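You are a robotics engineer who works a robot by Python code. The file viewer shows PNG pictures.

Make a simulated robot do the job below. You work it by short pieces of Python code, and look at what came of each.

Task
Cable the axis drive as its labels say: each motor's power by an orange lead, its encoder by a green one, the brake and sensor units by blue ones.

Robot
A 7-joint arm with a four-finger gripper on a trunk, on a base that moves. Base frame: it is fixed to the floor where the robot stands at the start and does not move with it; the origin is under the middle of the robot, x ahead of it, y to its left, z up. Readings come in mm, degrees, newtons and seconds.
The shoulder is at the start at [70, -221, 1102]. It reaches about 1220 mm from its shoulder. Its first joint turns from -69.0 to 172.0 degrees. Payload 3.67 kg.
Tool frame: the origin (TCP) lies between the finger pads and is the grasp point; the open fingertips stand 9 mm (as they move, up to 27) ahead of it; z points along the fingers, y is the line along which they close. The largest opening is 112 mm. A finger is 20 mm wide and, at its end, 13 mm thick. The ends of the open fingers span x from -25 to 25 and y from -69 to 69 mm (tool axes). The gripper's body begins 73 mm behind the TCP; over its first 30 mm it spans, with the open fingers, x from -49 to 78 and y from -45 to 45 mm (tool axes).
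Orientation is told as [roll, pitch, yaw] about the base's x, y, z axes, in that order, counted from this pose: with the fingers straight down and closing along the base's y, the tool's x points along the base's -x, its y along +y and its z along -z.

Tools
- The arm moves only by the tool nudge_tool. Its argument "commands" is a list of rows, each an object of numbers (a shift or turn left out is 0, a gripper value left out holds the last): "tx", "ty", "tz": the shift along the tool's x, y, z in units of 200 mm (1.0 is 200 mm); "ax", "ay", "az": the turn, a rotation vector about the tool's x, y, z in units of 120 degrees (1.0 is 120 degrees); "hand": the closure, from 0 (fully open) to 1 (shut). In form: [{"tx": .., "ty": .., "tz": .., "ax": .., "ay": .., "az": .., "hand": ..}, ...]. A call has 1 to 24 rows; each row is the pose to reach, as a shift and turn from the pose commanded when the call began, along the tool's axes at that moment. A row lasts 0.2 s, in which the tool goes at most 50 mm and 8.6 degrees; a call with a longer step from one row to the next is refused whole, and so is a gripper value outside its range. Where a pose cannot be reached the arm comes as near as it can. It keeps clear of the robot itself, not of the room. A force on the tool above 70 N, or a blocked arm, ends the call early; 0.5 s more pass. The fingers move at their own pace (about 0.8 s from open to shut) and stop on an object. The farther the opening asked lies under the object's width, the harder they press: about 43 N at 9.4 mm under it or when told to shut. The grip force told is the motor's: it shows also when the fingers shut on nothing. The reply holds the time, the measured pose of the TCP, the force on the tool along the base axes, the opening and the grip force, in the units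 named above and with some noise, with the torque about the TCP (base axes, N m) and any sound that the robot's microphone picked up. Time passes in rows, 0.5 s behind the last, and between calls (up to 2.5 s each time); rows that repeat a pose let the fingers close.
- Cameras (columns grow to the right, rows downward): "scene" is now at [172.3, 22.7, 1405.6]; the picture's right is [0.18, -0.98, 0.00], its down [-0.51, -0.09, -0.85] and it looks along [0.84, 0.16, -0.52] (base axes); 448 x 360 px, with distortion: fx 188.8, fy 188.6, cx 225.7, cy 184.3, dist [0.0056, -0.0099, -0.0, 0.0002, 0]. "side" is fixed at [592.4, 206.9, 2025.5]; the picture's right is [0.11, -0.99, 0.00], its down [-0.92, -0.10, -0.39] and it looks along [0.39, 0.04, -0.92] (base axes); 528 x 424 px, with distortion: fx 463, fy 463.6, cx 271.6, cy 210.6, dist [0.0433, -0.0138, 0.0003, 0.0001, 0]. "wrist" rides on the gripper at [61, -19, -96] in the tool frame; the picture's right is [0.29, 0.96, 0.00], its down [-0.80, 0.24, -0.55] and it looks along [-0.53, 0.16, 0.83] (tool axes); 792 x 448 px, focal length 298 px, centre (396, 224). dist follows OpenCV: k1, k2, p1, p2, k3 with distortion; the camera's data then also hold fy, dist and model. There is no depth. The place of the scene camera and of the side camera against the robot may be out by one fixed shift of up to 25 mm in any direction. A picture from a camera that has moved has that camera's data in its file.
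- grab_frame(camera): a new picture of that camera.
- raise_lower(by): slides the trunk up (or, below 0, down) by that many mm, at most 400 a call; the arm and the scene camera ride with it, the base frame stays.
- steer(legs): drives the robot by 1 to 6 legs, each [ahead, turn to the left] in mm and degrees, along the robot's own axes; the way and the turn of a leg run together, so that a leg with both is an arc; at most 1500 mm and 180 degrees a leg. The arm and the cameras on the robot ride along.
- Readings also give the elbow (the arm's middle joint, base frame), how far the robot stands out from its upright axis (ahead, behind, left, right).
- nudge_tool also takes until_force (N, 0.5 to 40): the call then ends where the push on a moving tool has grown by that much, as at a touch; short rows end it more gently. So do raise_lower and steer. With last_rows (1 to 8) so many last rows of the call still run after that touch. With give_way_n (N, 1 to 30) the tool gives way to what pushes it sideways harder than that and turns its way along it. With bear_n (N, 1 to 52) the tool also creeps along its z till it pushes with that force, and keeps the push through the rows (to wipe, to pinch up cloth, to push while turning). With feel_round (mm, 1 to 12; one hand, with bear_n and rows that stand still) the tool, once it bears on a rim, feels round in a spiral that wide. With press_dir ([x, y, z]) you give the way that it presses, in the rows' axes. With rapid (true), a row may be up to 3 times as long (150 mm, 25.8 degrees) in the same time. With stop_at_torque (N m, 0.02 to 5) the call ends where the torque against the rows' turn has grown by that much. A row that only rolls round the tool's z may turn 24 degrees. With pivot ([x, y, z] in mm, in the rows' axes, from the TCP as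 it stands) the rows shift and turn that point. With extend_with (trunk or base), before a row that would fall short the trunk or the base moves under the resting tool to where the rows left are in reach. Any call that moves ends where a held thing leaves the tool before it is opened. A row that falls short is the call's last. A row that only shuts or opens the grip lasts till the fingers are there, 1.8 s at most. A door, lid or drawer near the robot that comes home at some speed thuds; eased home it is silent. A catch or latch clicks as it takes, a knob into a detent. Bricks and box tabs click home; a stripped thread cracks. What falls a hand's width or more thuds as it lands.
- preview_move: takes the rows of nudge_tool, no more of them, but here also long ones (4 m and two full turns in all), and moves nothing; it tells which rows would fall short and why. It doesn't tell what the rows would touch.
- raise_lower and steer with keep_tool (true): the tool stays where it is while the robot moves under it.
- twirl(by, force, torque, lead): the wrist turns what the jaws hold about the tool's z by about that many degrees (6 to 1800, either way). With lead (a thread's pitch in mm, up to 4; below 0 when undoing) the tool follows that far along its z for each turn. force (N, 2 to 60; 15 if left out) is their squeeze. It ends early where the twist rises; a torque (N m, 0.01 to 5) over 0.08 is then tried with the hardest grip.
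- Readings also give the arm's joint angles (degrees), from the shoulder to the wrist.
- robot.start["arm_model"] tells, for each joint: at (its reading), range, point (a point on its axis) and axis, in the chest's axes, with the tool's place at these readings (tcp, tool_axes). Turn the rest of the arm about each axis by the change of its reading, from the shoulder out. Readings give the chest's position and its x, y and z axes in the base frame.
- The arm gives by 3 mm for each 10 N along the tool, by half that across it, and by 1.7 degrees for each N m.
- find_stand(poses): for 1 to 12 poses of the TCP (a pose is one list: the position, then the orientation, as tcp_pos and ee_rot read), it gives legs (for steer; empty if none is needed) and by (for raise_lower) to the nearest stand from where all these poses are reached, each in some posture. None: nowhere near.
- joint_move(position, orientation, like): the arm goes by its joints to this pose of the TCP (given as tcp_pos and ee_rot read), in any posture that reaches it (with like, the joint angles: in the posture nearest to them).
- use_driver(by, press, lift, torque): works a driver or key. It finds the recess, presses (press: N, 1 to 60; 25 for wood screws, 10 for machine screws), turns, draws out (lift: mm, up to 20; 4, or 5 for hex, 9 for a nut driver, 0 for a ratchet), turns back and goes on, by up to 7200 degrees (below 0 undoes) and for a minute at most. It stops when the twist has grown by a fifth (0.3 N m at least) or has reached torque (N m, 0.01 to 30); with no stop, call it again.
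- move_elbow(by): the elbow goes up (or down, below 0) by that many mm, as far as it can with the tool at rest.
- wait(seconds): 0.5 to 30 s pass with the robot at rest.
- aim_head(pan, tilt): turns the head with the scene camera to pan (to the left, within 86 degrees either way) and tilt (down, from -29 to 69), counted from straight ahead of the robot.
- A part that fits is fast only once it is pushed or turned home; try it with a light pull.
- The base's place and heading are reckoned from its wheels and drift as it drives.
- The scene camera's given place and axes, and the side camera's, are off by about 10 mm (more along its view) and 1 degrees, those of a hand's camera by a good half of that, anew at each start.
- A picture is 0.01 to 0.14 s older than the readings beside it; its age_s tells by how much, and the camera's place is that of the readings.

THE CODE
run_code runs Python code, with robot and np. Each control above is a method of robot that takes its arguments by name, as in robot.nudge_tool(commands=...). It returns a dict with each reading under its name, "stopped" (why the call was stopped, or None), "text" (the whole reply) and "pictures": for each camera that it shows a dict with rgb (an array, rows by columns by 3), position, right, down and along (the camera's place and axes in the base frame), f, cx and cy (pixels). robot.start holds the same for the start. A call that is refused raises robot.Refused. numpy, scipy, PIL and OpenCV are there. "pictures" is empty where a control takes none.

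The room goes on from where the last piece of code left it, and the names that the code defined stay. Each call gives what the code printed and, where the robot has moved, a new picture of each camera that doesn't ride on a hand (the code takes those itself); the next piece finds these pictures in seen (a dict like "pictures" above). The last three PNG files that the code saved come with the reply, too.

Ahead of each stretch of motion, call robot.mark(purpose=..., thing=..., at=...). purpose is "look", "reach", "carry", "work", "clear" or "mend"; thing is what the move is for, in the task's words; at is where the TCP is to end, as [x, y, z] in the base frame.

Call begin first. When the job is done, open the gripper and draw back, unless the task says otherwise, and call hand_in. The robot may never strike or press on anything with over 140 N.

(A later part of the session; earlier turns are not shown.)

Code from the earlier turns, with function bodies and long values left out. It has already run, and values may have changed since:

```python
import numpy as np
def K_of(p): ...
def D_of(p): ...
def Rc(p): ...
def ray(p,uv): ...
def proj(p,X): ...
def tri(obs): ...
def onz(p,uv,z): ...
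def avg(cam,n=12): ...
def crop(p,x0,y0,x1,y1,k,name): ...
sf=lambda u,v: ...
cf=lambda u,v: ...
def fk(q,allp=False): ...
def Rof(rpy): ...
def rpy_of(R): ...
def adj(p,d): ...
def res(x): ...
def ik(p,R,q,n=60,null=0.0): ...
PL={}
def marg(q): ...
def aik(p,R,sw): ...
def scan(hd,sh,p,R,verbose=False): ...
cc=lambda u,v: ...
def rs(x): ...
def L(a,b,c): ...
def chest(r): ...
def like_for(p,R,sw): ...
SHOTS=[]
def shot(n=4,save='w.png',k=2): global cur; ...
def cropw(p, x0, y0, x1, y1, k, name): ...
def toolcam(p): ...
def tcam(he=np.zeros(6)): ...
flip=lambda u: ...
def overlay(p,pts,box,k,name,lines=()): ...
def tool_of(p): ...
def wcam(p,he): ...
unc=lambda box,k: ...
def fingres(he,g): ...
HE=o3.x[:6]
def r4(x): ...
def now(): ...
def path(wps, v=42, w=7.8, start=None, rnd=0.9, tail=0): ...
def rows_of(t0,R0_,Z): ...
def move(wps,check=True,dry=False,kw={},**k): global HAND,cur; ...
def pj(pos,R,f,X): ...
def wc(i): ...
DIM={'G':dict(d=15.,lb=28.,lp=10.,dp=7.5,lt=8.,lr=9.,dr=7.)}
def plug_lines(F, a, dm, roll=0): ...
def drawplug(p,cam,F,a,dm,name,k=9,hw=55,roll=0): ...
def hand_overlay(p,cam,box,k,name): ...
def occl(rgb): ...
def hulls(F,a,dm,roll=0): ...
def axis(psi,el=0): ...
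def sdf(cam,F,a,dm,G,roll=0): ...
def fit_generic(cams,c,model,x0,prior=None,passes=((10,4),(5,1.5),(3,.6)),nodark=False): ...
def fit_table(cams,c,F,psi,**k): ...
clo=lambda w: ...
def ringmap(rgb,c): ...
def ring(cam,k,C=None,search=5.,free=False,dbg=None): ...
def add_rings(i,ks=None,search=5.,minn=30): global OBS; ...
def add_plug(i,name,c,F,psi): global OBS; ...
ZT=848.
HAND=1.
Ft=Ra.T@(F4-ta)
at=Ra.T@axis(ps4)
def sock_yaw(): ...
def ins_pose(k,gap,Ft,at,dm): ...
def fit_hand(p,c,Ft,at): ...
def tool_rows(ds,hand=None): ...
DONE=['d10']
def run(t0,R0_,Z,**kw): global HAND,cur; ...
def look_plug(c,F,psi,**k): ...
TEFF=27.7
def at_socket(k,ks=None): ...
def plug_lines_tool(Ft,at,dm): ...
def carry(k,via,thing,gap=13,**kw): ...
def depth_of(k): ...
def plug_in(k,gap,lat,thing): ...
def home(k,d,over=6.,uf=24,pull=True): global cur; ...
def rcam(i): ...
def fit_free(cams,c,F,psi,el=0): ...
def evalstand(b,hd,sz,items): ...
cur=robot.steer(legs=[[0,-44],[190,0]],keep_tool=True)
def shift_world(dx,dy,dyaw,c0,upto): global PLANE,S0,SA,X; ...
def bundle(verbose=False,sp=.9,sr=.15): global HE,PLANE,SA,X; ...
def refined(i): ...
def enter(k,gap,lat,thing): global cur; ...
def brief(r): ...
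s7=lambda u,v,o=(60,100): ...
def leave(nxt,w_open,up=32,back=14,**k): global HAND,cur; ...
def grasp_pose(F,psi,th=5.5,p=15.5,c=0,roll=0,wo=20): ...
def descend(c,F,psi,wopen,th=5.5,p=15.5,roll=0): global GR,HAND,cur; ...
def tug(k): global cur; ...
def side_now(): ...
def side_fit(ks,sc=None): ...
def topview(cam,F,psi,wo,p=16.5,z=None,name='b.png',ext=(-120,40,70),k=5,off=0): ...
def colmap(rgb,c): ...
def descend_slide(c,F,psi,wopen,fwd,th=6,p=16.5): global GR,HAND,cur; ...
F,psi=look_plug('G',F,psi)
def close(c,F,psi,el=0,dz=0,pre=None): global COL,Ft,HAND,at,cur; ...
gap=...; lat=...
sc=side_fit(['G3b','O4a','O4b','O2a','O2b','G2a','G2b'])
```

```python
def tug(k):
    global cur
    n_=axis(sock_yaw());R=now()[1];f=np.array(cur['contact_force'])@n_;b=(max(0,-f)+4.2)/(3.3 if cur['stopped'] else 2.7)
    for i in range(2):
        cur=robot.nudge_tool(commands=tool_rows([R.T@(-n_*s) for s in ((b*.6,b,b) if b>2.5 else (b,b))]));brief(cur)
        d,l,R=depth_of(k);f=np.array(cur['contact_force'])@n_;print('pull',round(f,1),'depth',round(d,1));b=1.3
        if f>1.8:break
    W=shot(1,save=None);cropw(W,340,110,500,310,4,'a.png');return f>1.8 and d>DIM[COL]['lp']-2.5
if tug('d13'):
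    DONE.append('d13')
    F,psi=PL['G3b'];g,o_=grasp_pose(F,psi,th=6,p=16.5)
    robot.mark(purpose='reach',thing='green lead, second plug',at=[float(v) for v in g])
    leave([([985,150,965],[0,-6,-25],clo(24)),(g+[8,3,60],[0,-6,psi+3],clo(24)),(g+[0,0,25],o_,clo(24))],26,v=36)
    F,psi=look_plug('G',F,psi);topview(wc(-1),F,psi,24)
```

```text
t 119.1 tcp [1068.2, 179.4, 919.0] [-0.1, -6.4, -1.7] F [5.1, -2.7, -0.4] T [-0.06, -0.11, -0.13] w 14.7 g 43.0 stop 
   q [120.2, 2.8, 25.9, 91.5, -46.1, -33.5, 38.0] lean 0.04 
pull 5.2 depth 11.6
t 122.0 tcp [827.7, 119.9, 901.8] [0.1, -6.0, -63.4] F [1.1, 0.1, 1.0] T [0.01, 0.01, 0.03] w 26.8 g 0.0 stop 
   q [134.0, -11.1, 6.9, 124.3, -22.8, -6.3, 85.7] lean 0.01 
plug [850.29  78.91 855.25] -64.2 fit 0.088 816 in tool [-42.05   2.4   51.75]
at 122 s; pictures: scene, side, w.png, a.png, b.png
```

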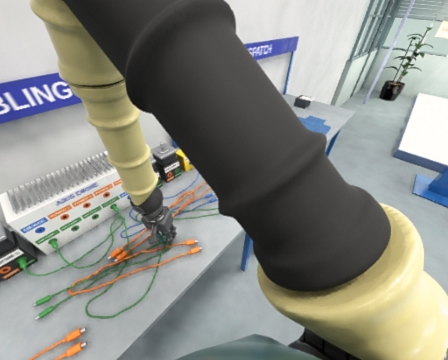

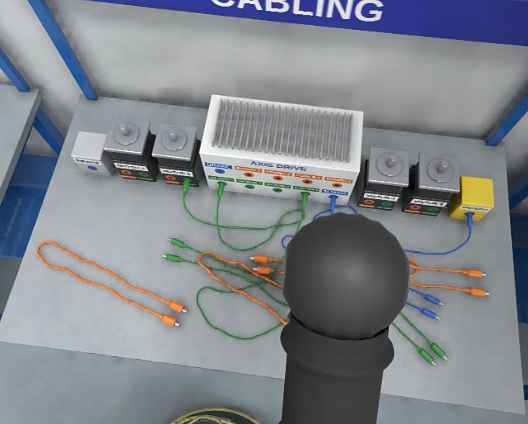

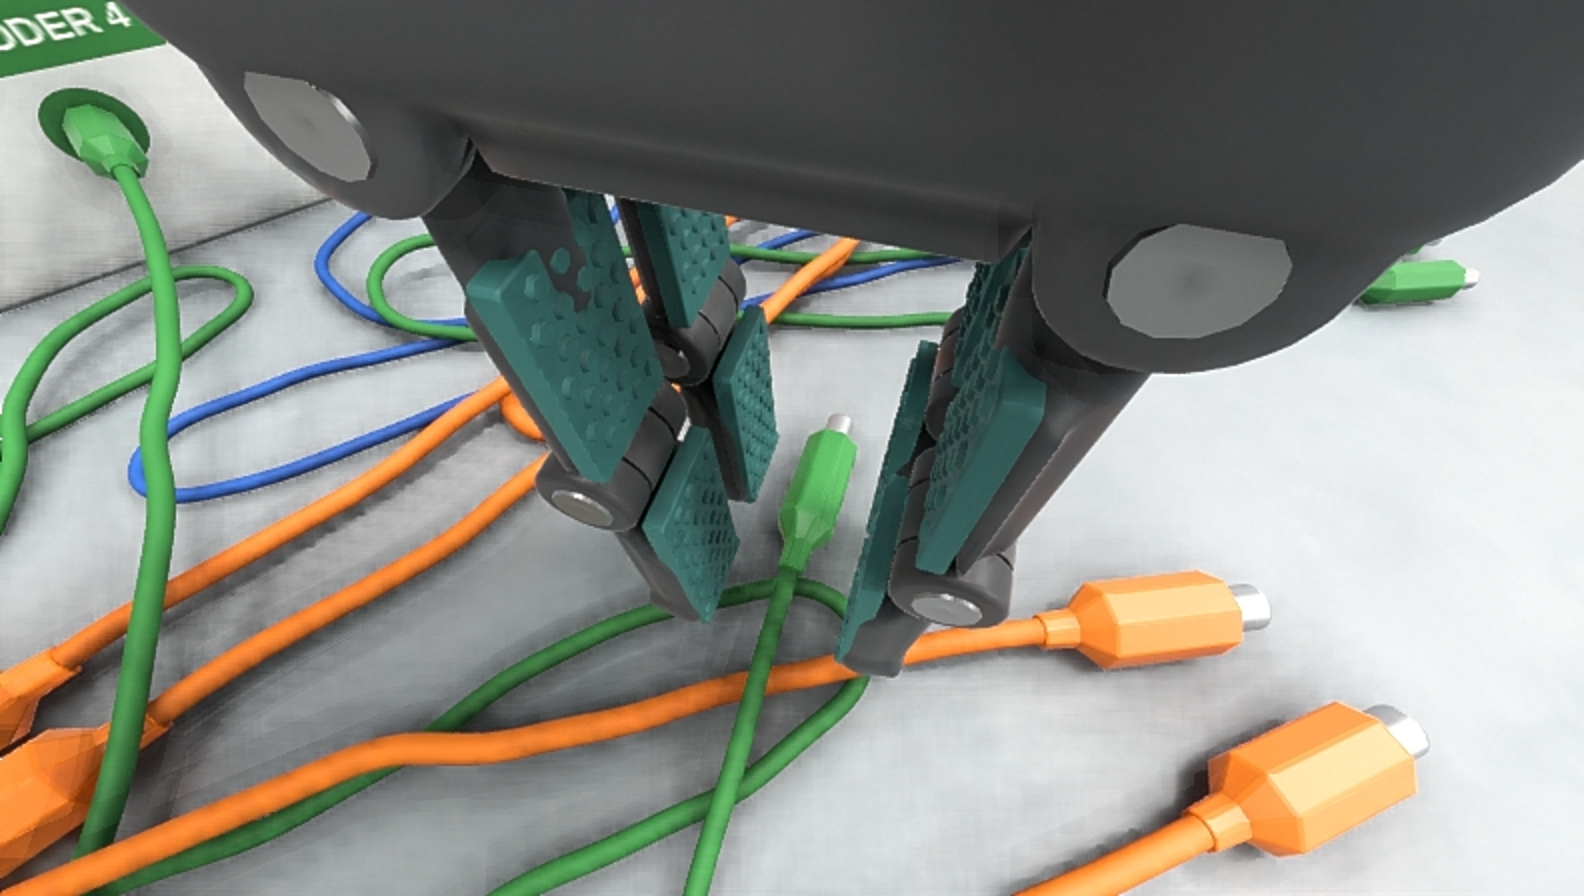

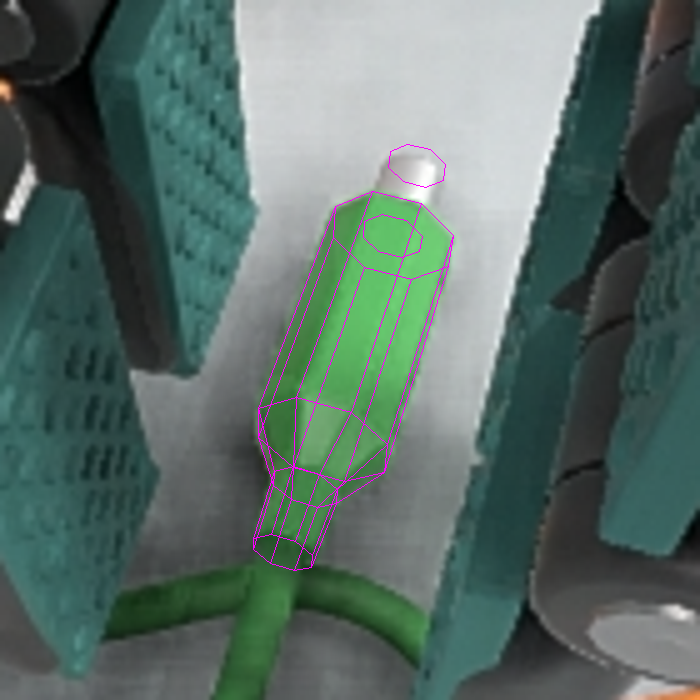

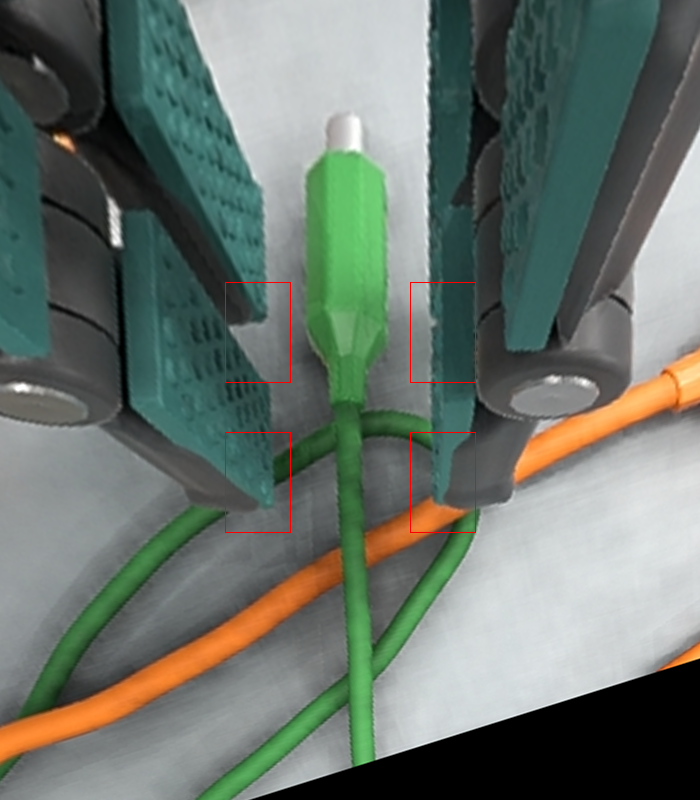

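```python
def fit_tilt(cams,c,F,psi):
    dm=DIM[c];zf=lambda el:ZT+dm['d']/2+max(0,np.sin(np.radians(el))*dm['lb'])
    x,e,n=fit_generic(cams,c,lambda x:(np.array([x[0],x[1],zf(x[3])]),axis(x[2],x[3]),dm,0),[F[0],F[1],psi,-1.],passes=((5,1.2),(3,.5)));return x,round(e,3)
for i,s in enumerate(SHOTS):
    t,R=tool_of(s);e_=rpy_of(R)
    if t[2]<910 and 18<s['width']<36:
        c='B' if t[1]<0 else 'G';F0=t+R@[-41,0,27];F0[2]=855;F0=fit_table([wc(i)],c,F0,e_[2])
        print(i,t.round(),c,fit_tilt([wc(i)],c,F0[0],F0[1]))
print(fit_tilt([wc(-1),sc],'G',F,psi))
```

```text
2 [1060.  467.  900.] G (array([1059.43,  505.03,   89.74,   -3.93]), np.float64(0.068))
3 [1059.  462.  879.] G (array([1059.81,  504.65,   89.77,   -2.54]), np.float64(0.055))
9 [1021.  463.  898.] G (array([1018.2 ,  507.67,   96.7 ,   -2.9 ]), np.float64(0.068))
15 [1038.  -93.  898.] B (array([1036.38, -128.13,  -87.86,   -2.97]), np.float64(0.128))
17 [1035.  -79.  903.] B (array([1035.7 , -125.47,  -87.72,   -3.55]), np.float64(0.13))
21 [1055.  -86.  902.] B (array([1064.2 , -120.97,  -89.42,   -2.34]), np.float64(0.079))
25 [855. 132. 902.] G (array([874.87,  92.33, -65.25,  -1.81]), np.float64(0.046))
26 [857. 132. 879.] G (array([875.62,  93.08, -64.43,  -1.74]), np.float64(0.06))
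32 [827. 120. 903.] G (array([850.1 ,  79.34, -63.65,  -3.36]), np.float64(0.074))
(array([850.08,  79.35, -63.62,  -3.46]), np.float64(0.08))
at 122 s; pictures: none, as the robot has not moved
```

```python
descend_slide('G',F,psi,22,27,th=7,p=17)
F,psi=look_plug('G',F,psi);print(fit_tilt([wc(-1)],'G',F,psi))
```

```text
t 125.1 tcp [844.8, 93.4, 880.1] [-0.1, -7.5, -64.0] F [0.7, -0.2, 1.8] T [0.03, -0.05, -0.02] w 22.5 g 0.1 stop stopped in row 11: the force on the tool changed by as much 
   q [130.8, -11.7, 3.9, 121.5, -22.5, -5.4, 84.9] lean 0.01 
touch height error 1.6
t 126.3 tcp [831.8, 118.4, 880.3] [0.0, -7.7, -64.2] F [0.5, -2.6, 3.1] T [0.03, 0.01, -0.01] w 22.5 g 0.1 stop 
   q [131.5, -14.5, 5.3, 123.2, -20.7, -4.2, 86.3] lean 0.02 
plug [850.69  80.36 855.25] -61.7 fit 0.081 699 in tool [-38.3    0.55  29.74]
(array([850.42,  80.87, -61.26,  -5.36]), np.float64(0.049))
at 126 s; pictures: scene, side, w.png, a.png
```

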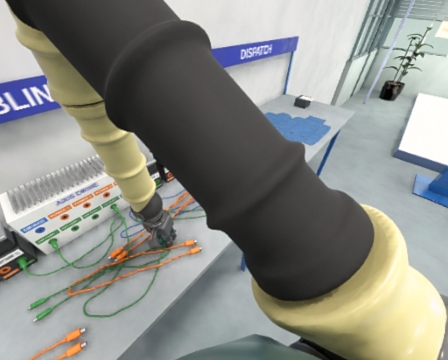

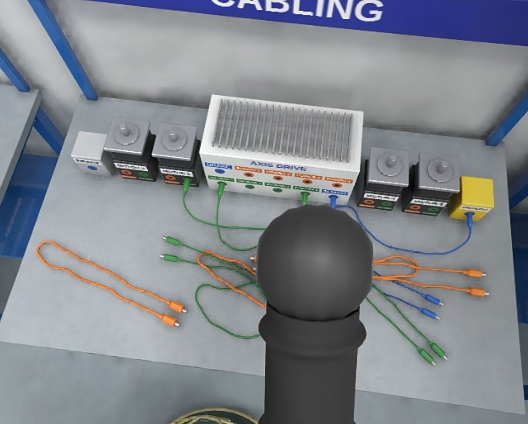

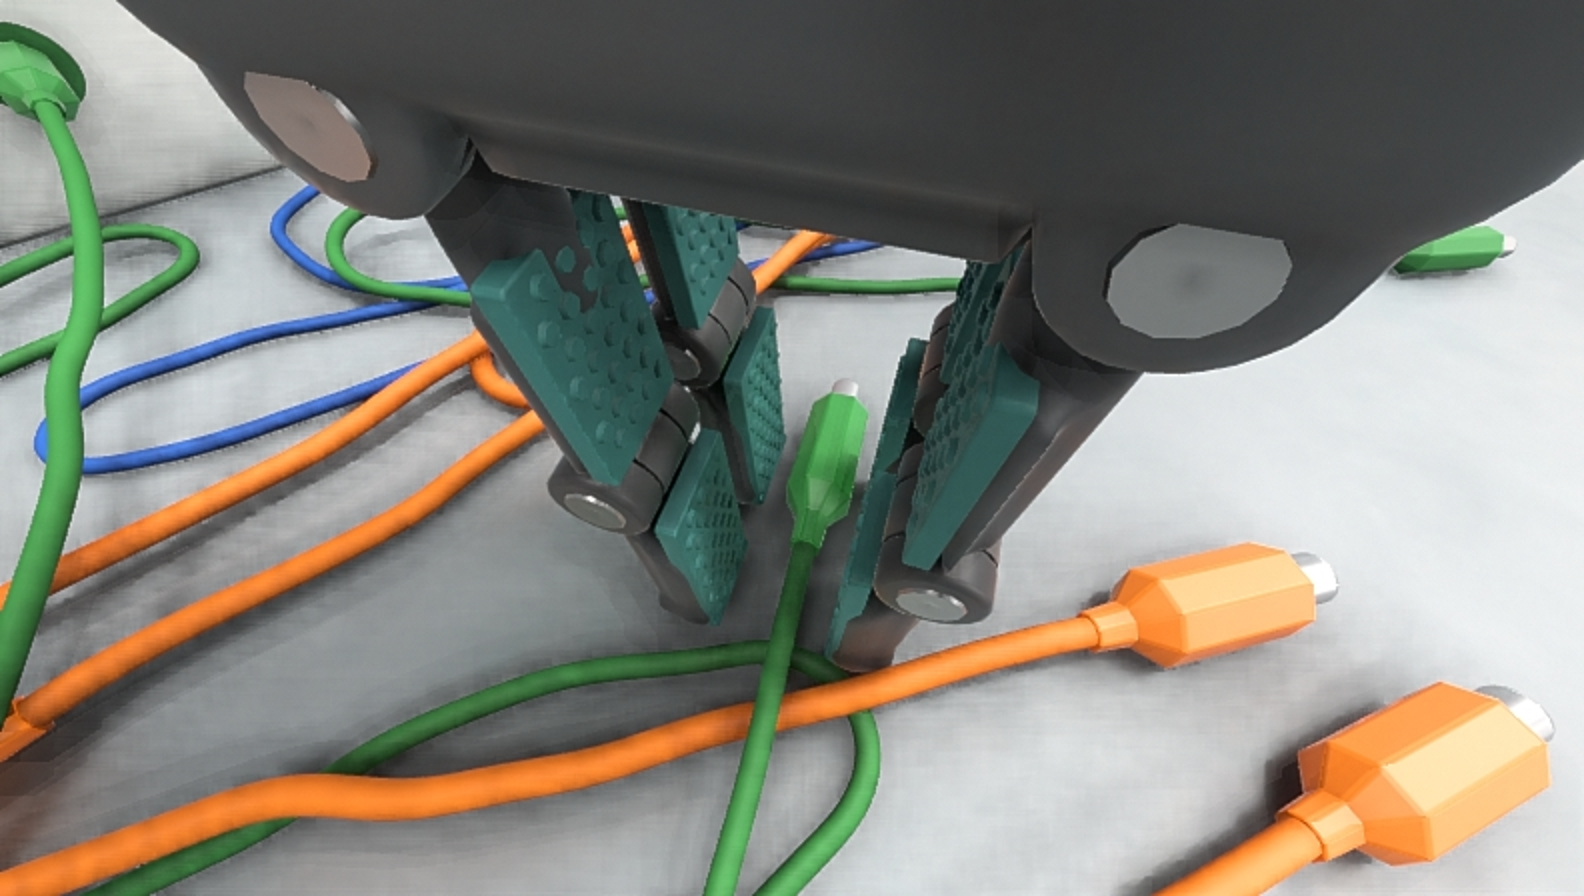

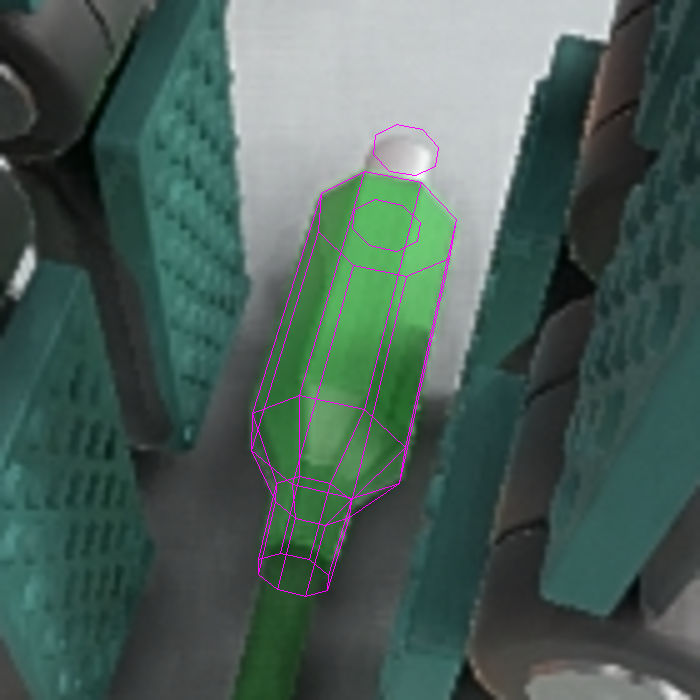

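```python
GR['th']=7.5
if close('G',F,psi,el=-3.3,pre=-axis(psi)*4.6+[0,0,0]):
    t,R=now()
    carry('mC_e',[(t+[22,-32,42],[0,-7,-58],1),([965,-20,935],[0,-5,-15],1)],'green lead, second plug to MOTOR 4 ENCODER',v=28,w=7.5)
    gap,lat=at_socket('mC_e')
```

```text
t 127.1 tcp [829.1, 121.2, 879.9] [0.0, -7.6, -64.2] F [-0.6, -0.2, 1.8] T [-0.02, -0.05, 0.02] w 15.3 g 42.7 stop 
   q [131.6, -14.9, 5.6, 123.5, -20.4, -4.0, 86.5] lean 0.01 
z above contact 1.1
in hand [-40.9   -0.44  28.99] [-0.98 -0.02  0.19] fit 0.106 371
t 130.0 tcp [1037.8, -37.5, 914.1] [-0.1, -10.9, -0.9] F [-1.2, -0.6, -0.8] T [0.04, 0.0, 0.01] w 15.3 g 42.9 stop 
   q [122.1, 19.6, 17.8, 95.3, -53.1, -27.4, 26.3] lean 0.04 
{'d12': 71, 'd13': 60, 'd14': 32, 'mC_e': 51, 'mD_p': 54, 'mD_e': 90}
BA 22.6 221 he [-5.08  4.13 -2.74 -0.29  0.68  0.21] yaw -1.29 E [-3.8   2.25  0.43] last D [-0.08 -0.62  0.7   0.01 -0.02  0.02] res 0.29
mC_e [1107.45  -37.27  893.02] gap 12.8 lat [0.05 2.11 0.65] axis [ 1.   -0.02 -0.  ]
at 130 s; pictures: scene, side, b.png, w.png, a.png
```

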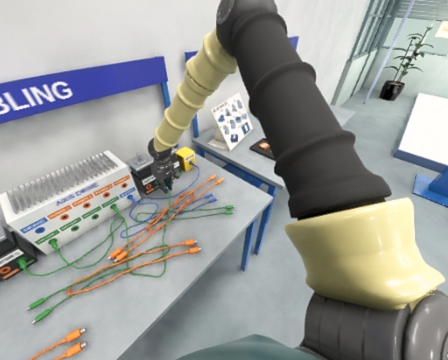

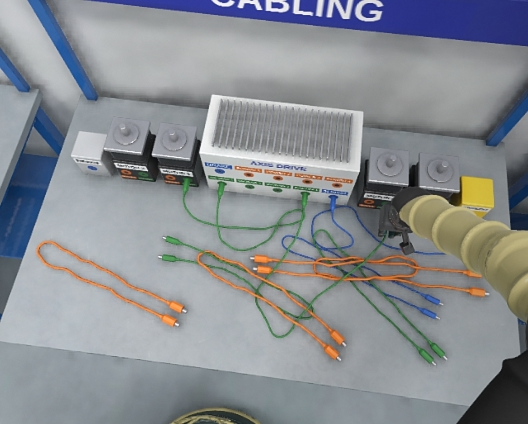

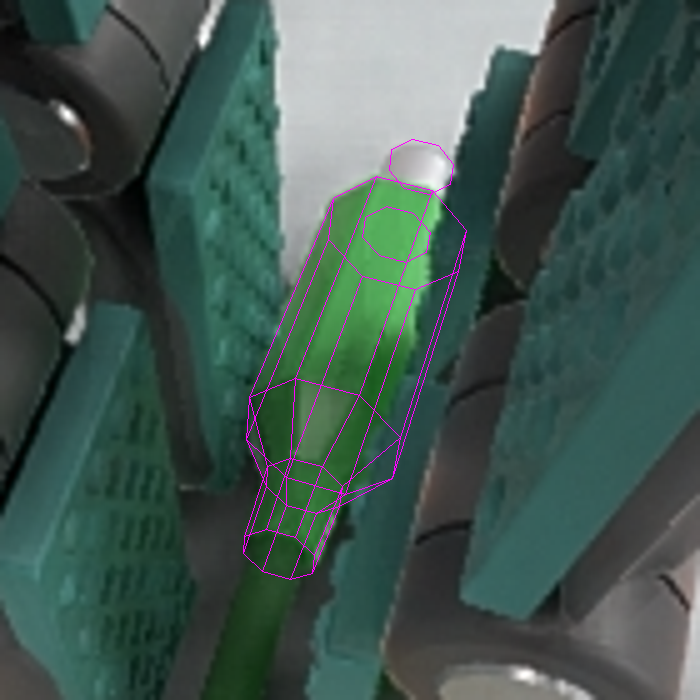

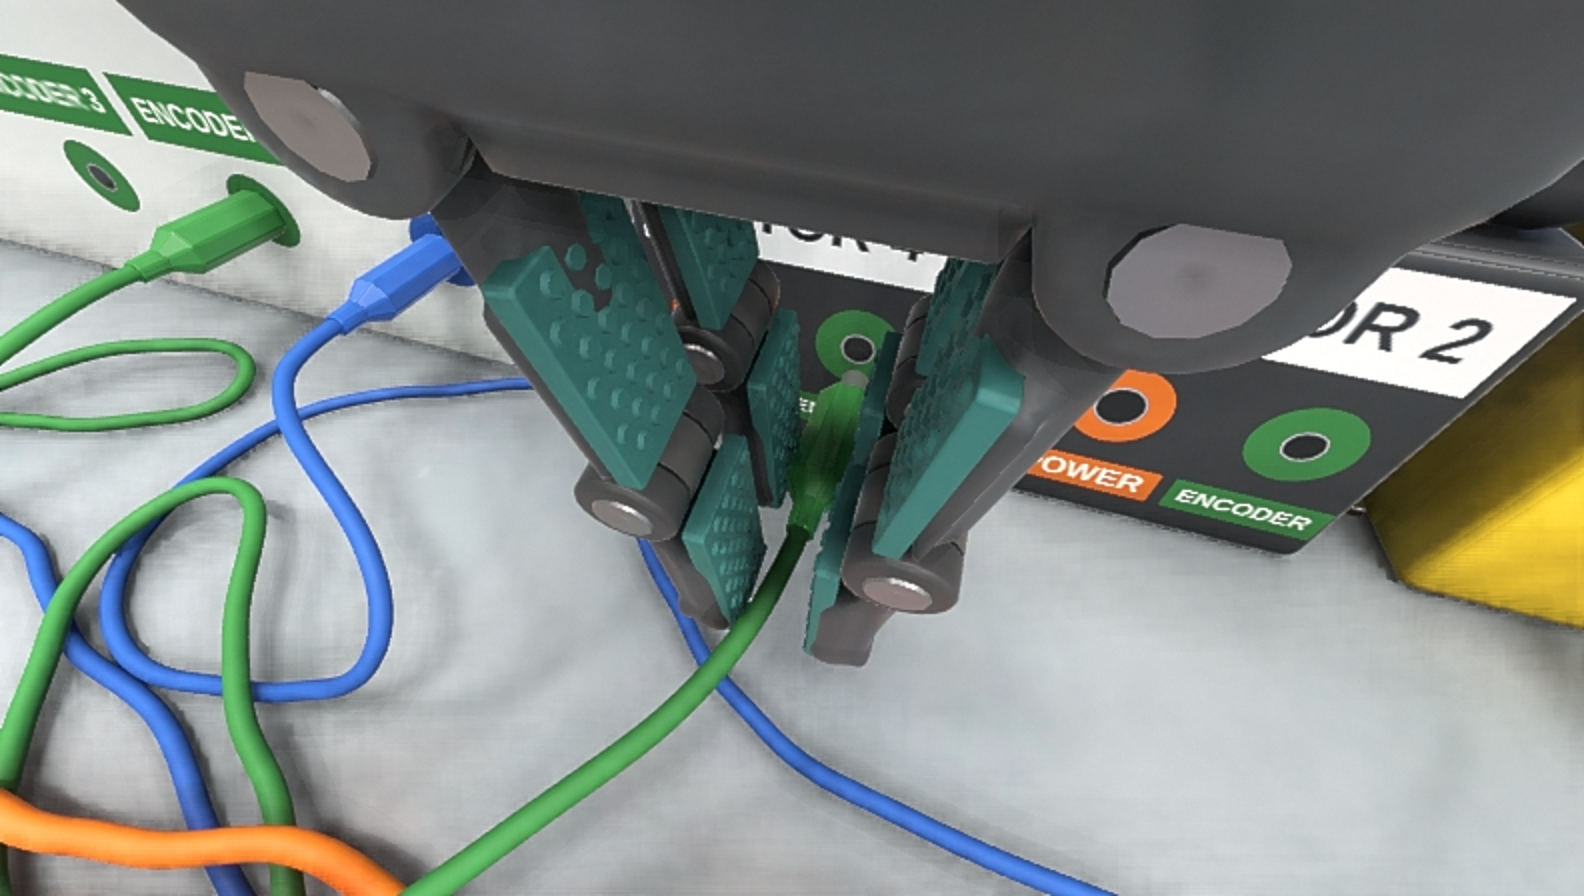

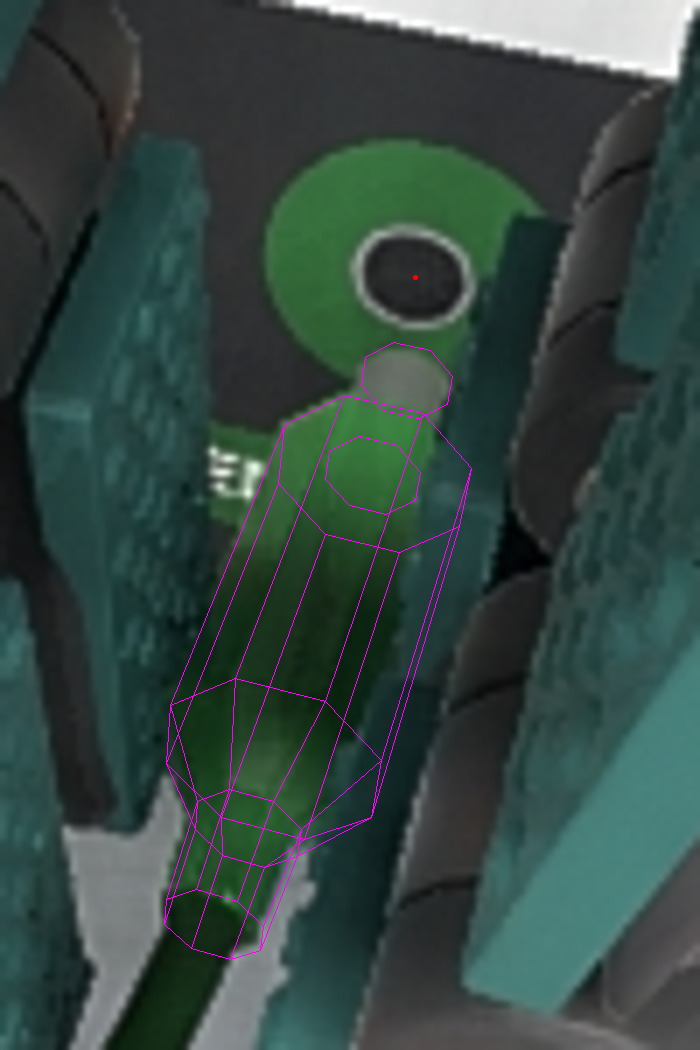

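```python
plug_in('mC_e',gap,lat,'green plug into MOTOR 4 ENCODER')
sc=side_fit(['O4a','O4b','O2a','O2b','G2a','G2b','G4a','G4b']);crop(sc,150,180,510,390,4,'b.png')
```

```text
t 132.9 tcp [1056.6, -35.0, 914.6] [-0.2, -10.6, -1.1] F [-5.3, -0.7, -0.8] T [-0.05, 0.08, -0.09] w 14.9 g 42.6 stop stopped in row 10: the force on the tool changed by as much 
   q [120.7, 19.2, 19.3, 92.1, -51.6, -29.5, 24.8] lean 0.03 
depth 7.2 [0.   0.16 0.37]
t 134.3 tcp [1061.3, -34.6, 916.2] [-0.2, -10.5, -1.2] F [-14.8, -1.8, 2.1] T [-0.04, 0.16, -0.1] w 14.9 g 42.8 stop 
   q [120.2, 19.1, 19.8, 90.9, -51.1, -30.4, 24.2] lean 0.06 ['heard: snap']
depth 11.2 [0.01 0.56 1.17] snap True
t 135.0 tcp [1061.2, -34.4, 915.7] [-0.2, -11.0, -1.3] F [0.6, -4.0, 0.6] T [-0.07, -0.05, -0.23] w 14.9 g 43.3 stop 
   q [120.6, 18.8, 19.2, 91.6, -51.3, -29.3, 24.9] lean 0.05 
pull 0.7 depth 11.9
t 135.5 tcp [1061.2, -34.6, 915.8] [-0.2, -11.1, -1.1] F [6.4, -1.8, -2.4] T [-0.01, 0.02, -0.12] w 14.9 g 43.0 stop 
   q [120.6, 18.9, 19.3, 91.6, -51.3, -29.4, 24.6] lean 0.06 
pull 6.4 depth 11.5
seated True
O4a [932.48 292.15 858.5 ] 88.8 moved 0.1 e 0.32
O4b [905.85 281.78 858.5 ] 88.6 moved 5.9 e 0.37
O2a [748.47  56.19 858.5 ] -129.5 moved 2.3 e 0.14
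O2b [713.99  67.69 858.5 ] -125.6 moved 4.1 e 0.14
G2a [962.14 526.33 855.25] 77.0 moved 15.6 e 0.08
G2b [911.4  526.06 855.25] 86.8 moved 10.4 e 0.09
G4a [ 745.69 -180.97  855.25] -131.7 moved 0.5 e 0.08
G4b [ 730.15 -154.17  855.25] -130.1 moved 1.4 e 0.08
at 136 s; pictures: scene, side, a.png, b.png
```

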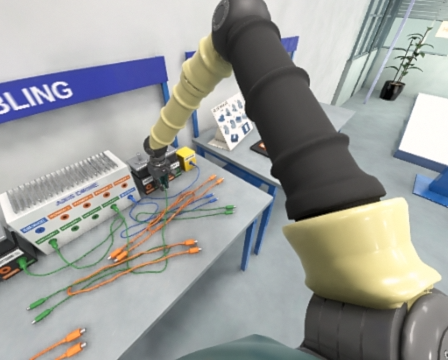

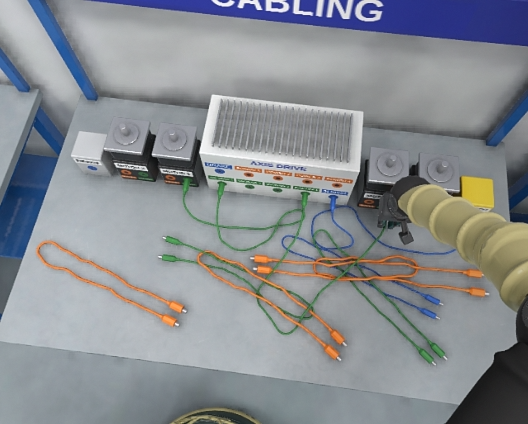

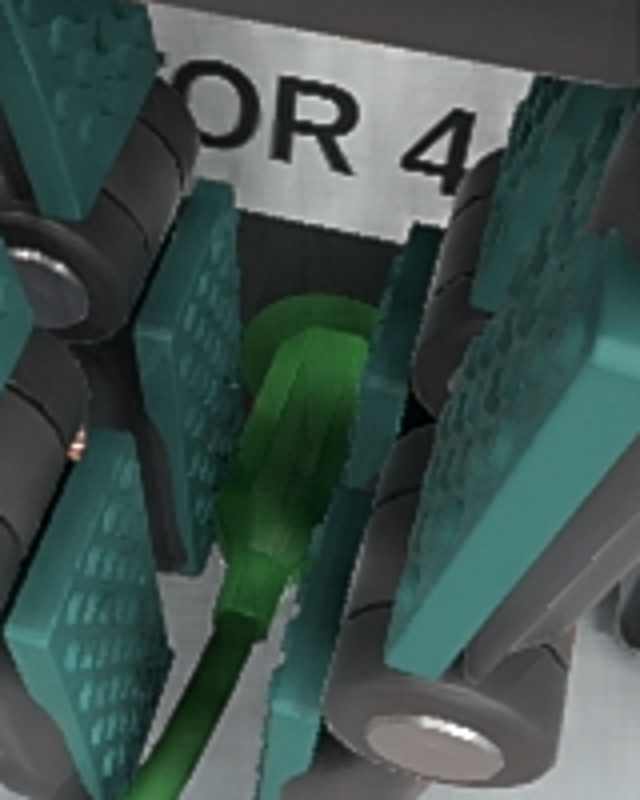

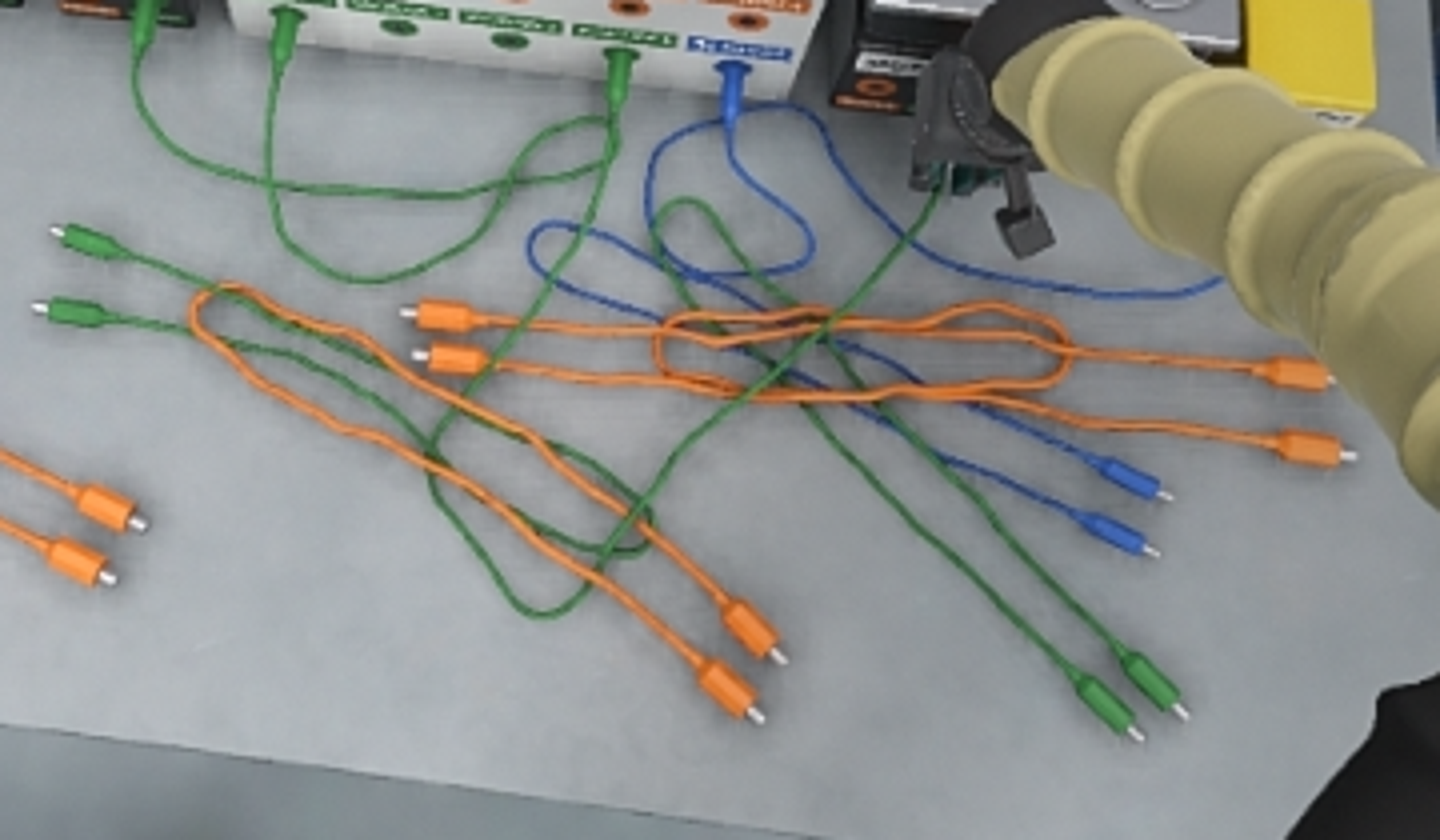

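```python
def tug(k):
    global cur
    n_=axis(sock_yaw());R=now()[1];f=np.array(cur['contact_force'])@n_;b=(max(0,-f)+4.2)/(3.3 if cur['stopped'] else 2.7)+(0.7 if f<-10 and not cur['stopped'] else 0)
    for i in range(2):
        cur=robot.nudge_tool(commands=tool_rows([R.T@(-n_*s) for s in ((b*.6,b,b) if b>2.5 else (b,b))]));brief(cur)
        d,l,R=depth_of(k);f=np.array(cur['contact_force'])@n_;print('pull',round(f,1),'depth',round(d,1));b=1.
        if f>1.8:break
    W=shot(1,save=None);cropw(W,340,110,500,310,4,'a.png');return f>1.8 and d>DIM[COL]['lp']-2.5
DIM['O']=dict(d=20.,lb=30.,lp=12.,dp=11.,lt=7.,lr=8.,dr=10.)
F,psi=np.array([932.5,292,858.]),89.
robot.mark(purpose='reach',thing='orange lead, first plug',at=[932,300,880])
leave([([1010,30,975],[0,-9,10],clo(24)),([945,260,960],[0,-10,80],clo(24)),([932,290,917],[0,-10,89],clo(24))],26,v=42)
W=shot(1);cam=wc(-1)
topview(cam,F,psi,24,z=858,ext=(-100,70,70))
```

```text
t 139.1 tcp [927.8, 287.8, 919.1] [-0.2, -10.3, 89.5] F [-0.4, 1.1, -0.1] T [0.0, 0.03, 0.0] w 26.6 g 0.1 stop 
   q [115.9, 13.5, 42.8, 108.6, -65.5, -36.8, -30.9] lean 0.05
at 139 s; pictures: scene, side, w.png, b.png
```

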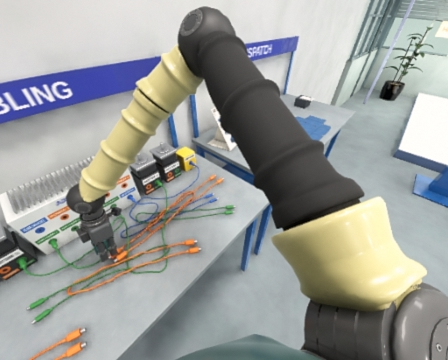

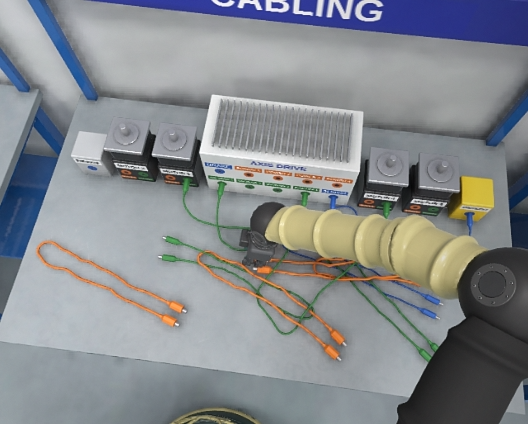

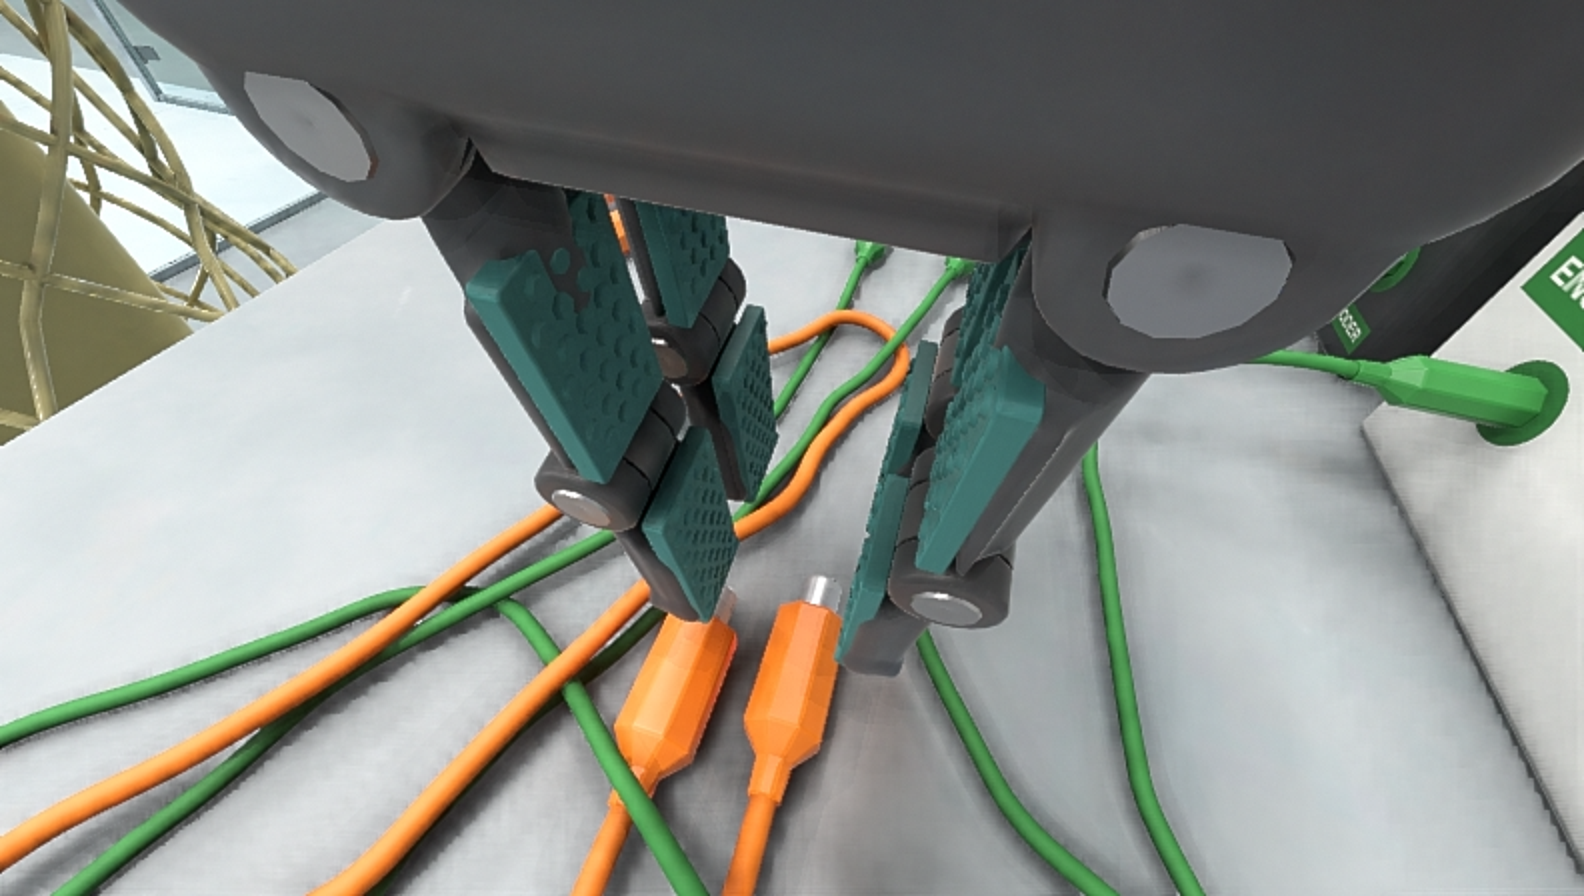

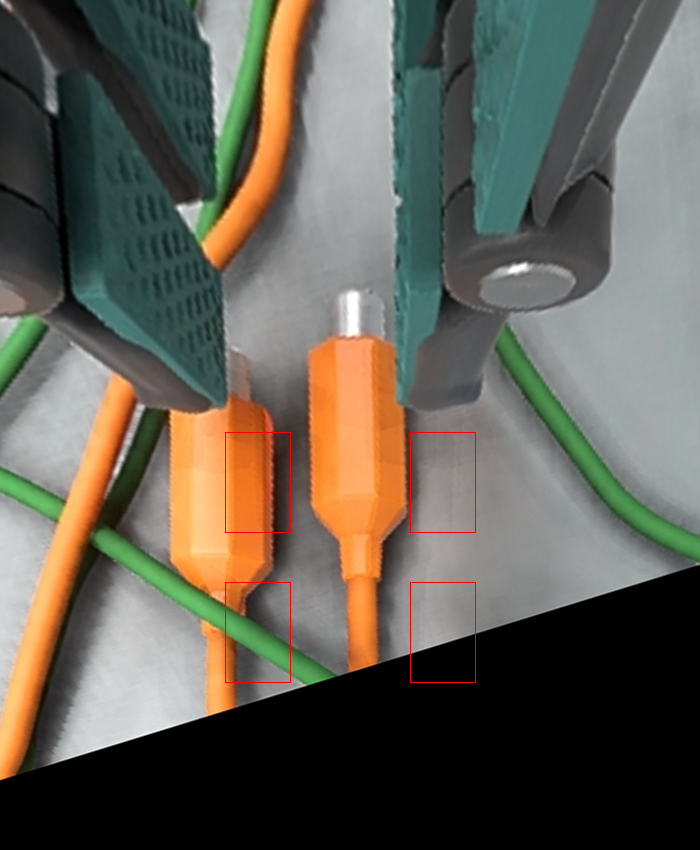

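```python
x,e,n=fit_generic([cam],'O',lambda x:(np.r_[x[:2],ZT+10],axis(x[2]),dict(DIM['O'],d=x[3],lb=x[4],lt=x[5],dr=x[6]),0),np.r_[F[0]+1,F[1]+1,89,19.5,30,7,9],passes=((3,1),(2.5,.6)));print(x,e,n)
DIM['O']=dict(d=19.5,lb=30.,lp=12.,dp=11.,lt=7.,lr=8.,dr=9.)
F,psi,e,n=fit_table([cam],'O',F+[1,1,0],psi,passes=((3,1),(2.5,.6)));print(F,psi,e);drawplug(W,cam,F,axis(psi),DIM['O'],'a.png',k=5,hw=80)
def corner_pose(C,psi,th):
    o_=[0,-th,psi];return C-Rof(o_)@[25,0,TEFF],o_
a=axis(psi);s=np.cross([0,0,1.],a);C=F+a*8.5;C[2]=ZT
g,o_=corner_pose(C,psi,19);print(g,tool_of(W)[0])
```

```text
[933.81 289.81  90.08  19.56  29.79   6.12   9.34] 0.07455871777445222 484
[933.83 290.05 857.75] 90.03557753398555 0.10317038737074008
[933.81 313.16 882.33] [928.28 287.19 918.7 ]
at 139 s; pictures: a.png
```

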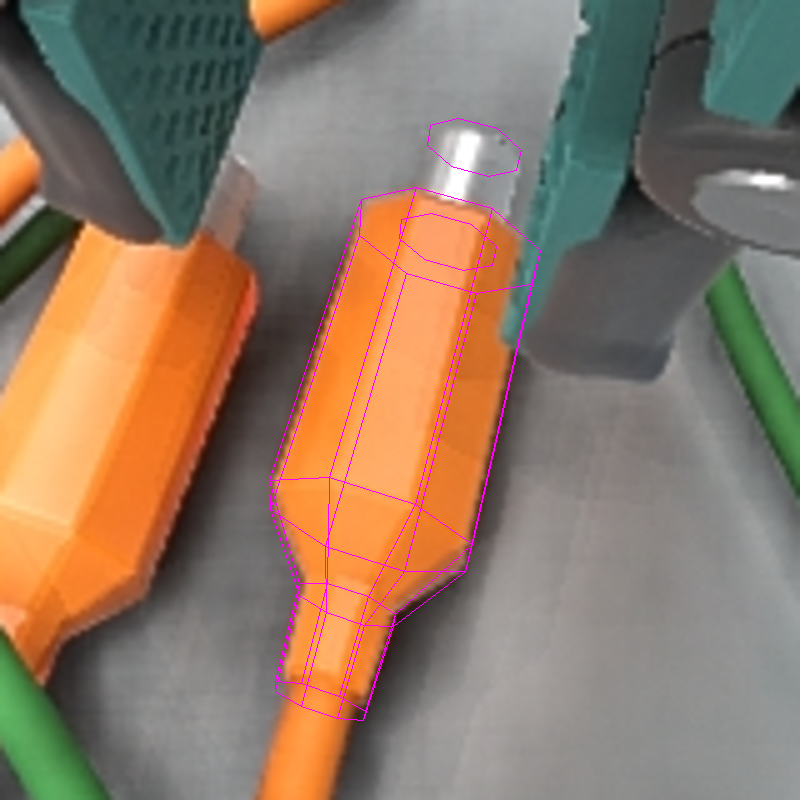

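```python
DIM['O']=dict(d=19.5,lb=30.,lp=11.,dp=11.,lt=6.,lr=8.,dr=9.)
t,R=tool_of(W);h=clo(17.5)
run(*path([(g+[0,0,25],o_,h),(g+[0,0,8],o_,h)],start=(t,R),v=16,w=5))
W=shot(1);t,R=tool_of(W);F2,ps2,e,n=fit_table([wc(-1)],'O',F,psi,passes=((3,1),(2.5,.6)));print(F2,ps2,e,n)
C=F2+a*8.5;C[2]=ZT;g2,_=corner_pose(C,psi,19);print(g2-t)
```

```text
t 140.6 tcp [934.3, 316.3, 891.5] [0.5, -18.8, 89.9] F [-0.1, -0.9, -0.6] T [0.0, 0.0, 0.02] w 18.0 g 0.1 stop 
   q [109.2, 16.2, 46.5, 106.2, -64.6, -33.3, -35.4] lean 0.02 
[931.84 290.26 857.75] 91.02732081957058 0.10175573183542548 827
[-0.46 -2.01 -7.91]
at 141 s; pictures: scene, side, w.png
```

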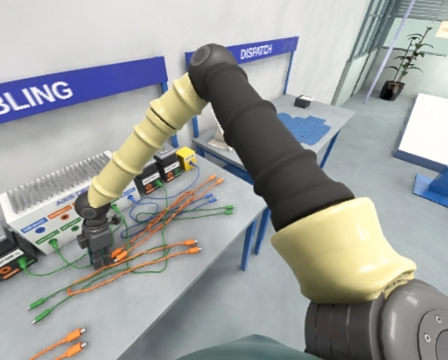

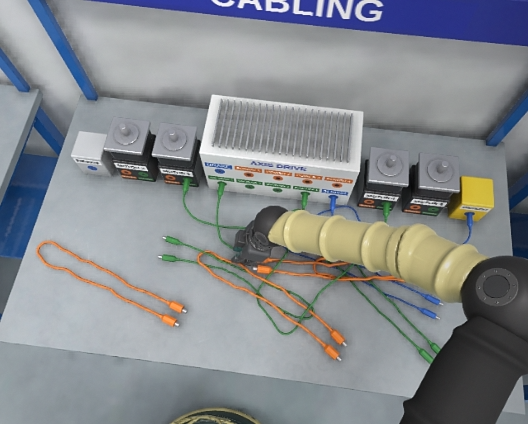

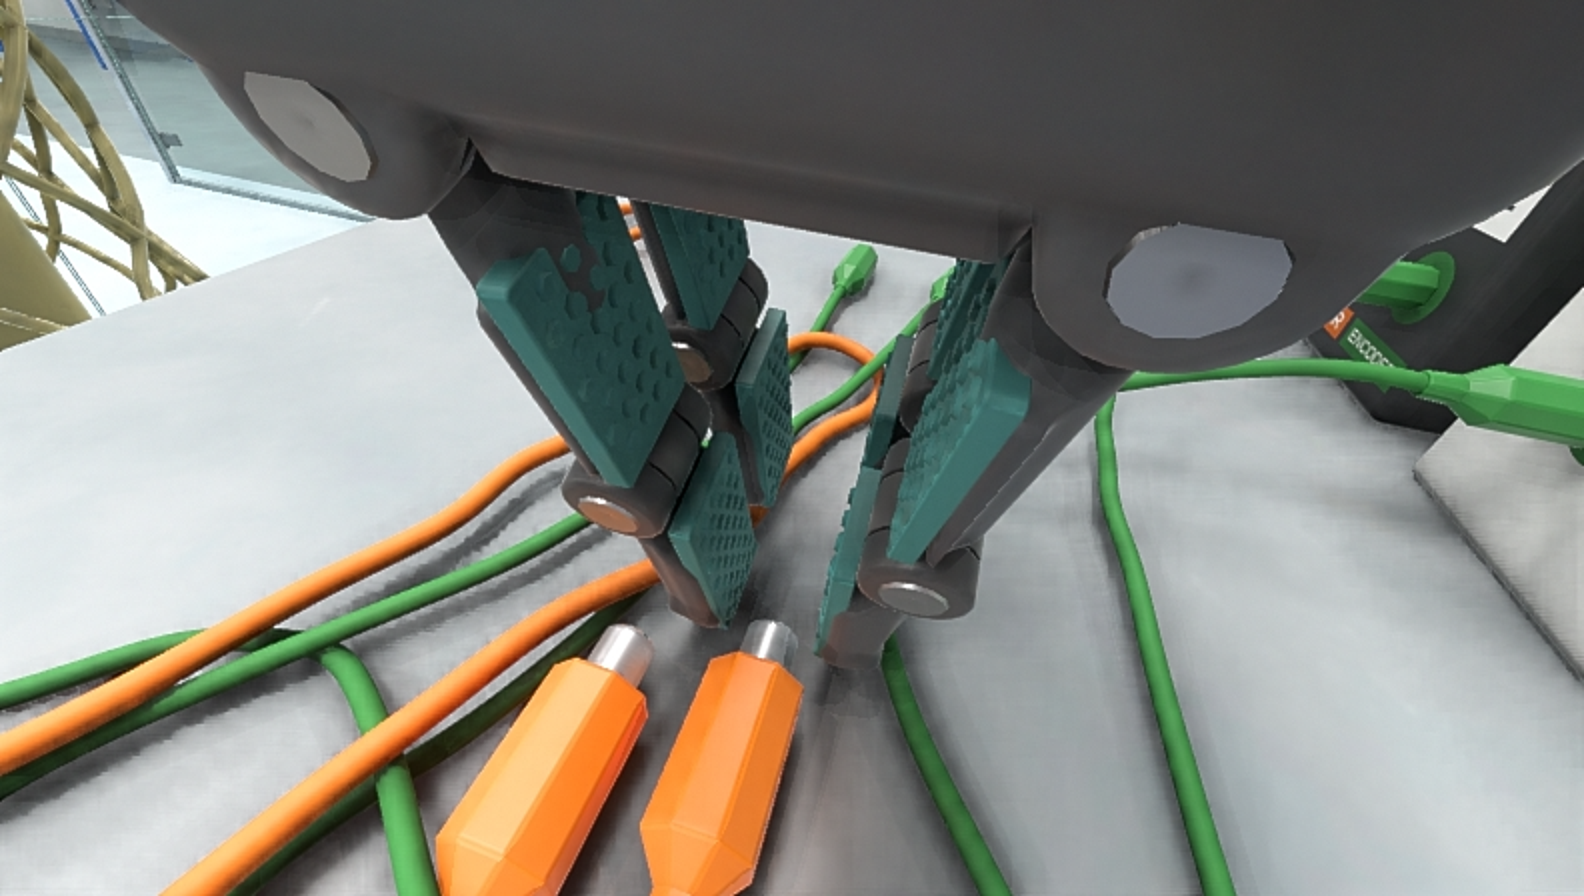

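```python
p1=g2+[0,-1.2,1.0];o1=[0,-19,90]
Z=[np.r_[(t+p1)/2,o1,h],np.r_[p1,o1,h],np.r_[p1,o1,h],np.r_[p1,o1,clo(4)]]
run(t,R,Z)
if 9<cur['width']<13.5:
    robot.mark(purpose='work',thing='orange plug, away from its twin',at=[float(v) for v in p1+[16,6,0]])
    run(p1,Rof(o1),[np.r_[p1+np.array([16,6,.5])*f,o1,clo(4)] for f in(.2,.5,.8,1)]+[np.r_[p1+[16,6,.5],o1,clo(26)]])
W=shot(1);cam=wc(-1);F,psi,e,n=fit_table([cam],'O',F2+[16,6,0],90,passes=((6,2),(2.5,.6)));print(F,psi,e,n)
topview(cam,F,psi,26,p=13,z=856,ext=(-100,70,70))
```

```text
t 141.8 tcp [933.5, 313.7, 882.6] [-0.5, -19.1, 90.1] F [-0.5, -0.5, -0.7] T [-0.01, 0.02, -0.02] w 10.5 g 22.5 stop 
   q [109.2, 16.0, 45.5, 106.6, -65.9, -31.5, -34.8] lean 0.02 
t 143.1 tcp [949.6, 318.3, 885.3] [-0.5, -19.1, 90.2] F [0.2, 0.0, 1.5] T [-0.03, -0.04, 0.01] w 26.3 g 0.1 stop 
   q [108.3, 15.4, 46.5, 104.2, -64.5, -32.9, -36.5] lean 0.01 
[948.83 294.38 857.75] 87.80928223280299 0.16251656074842685 792
at 143 s; pictures: scene, side, w.png, b.png
```

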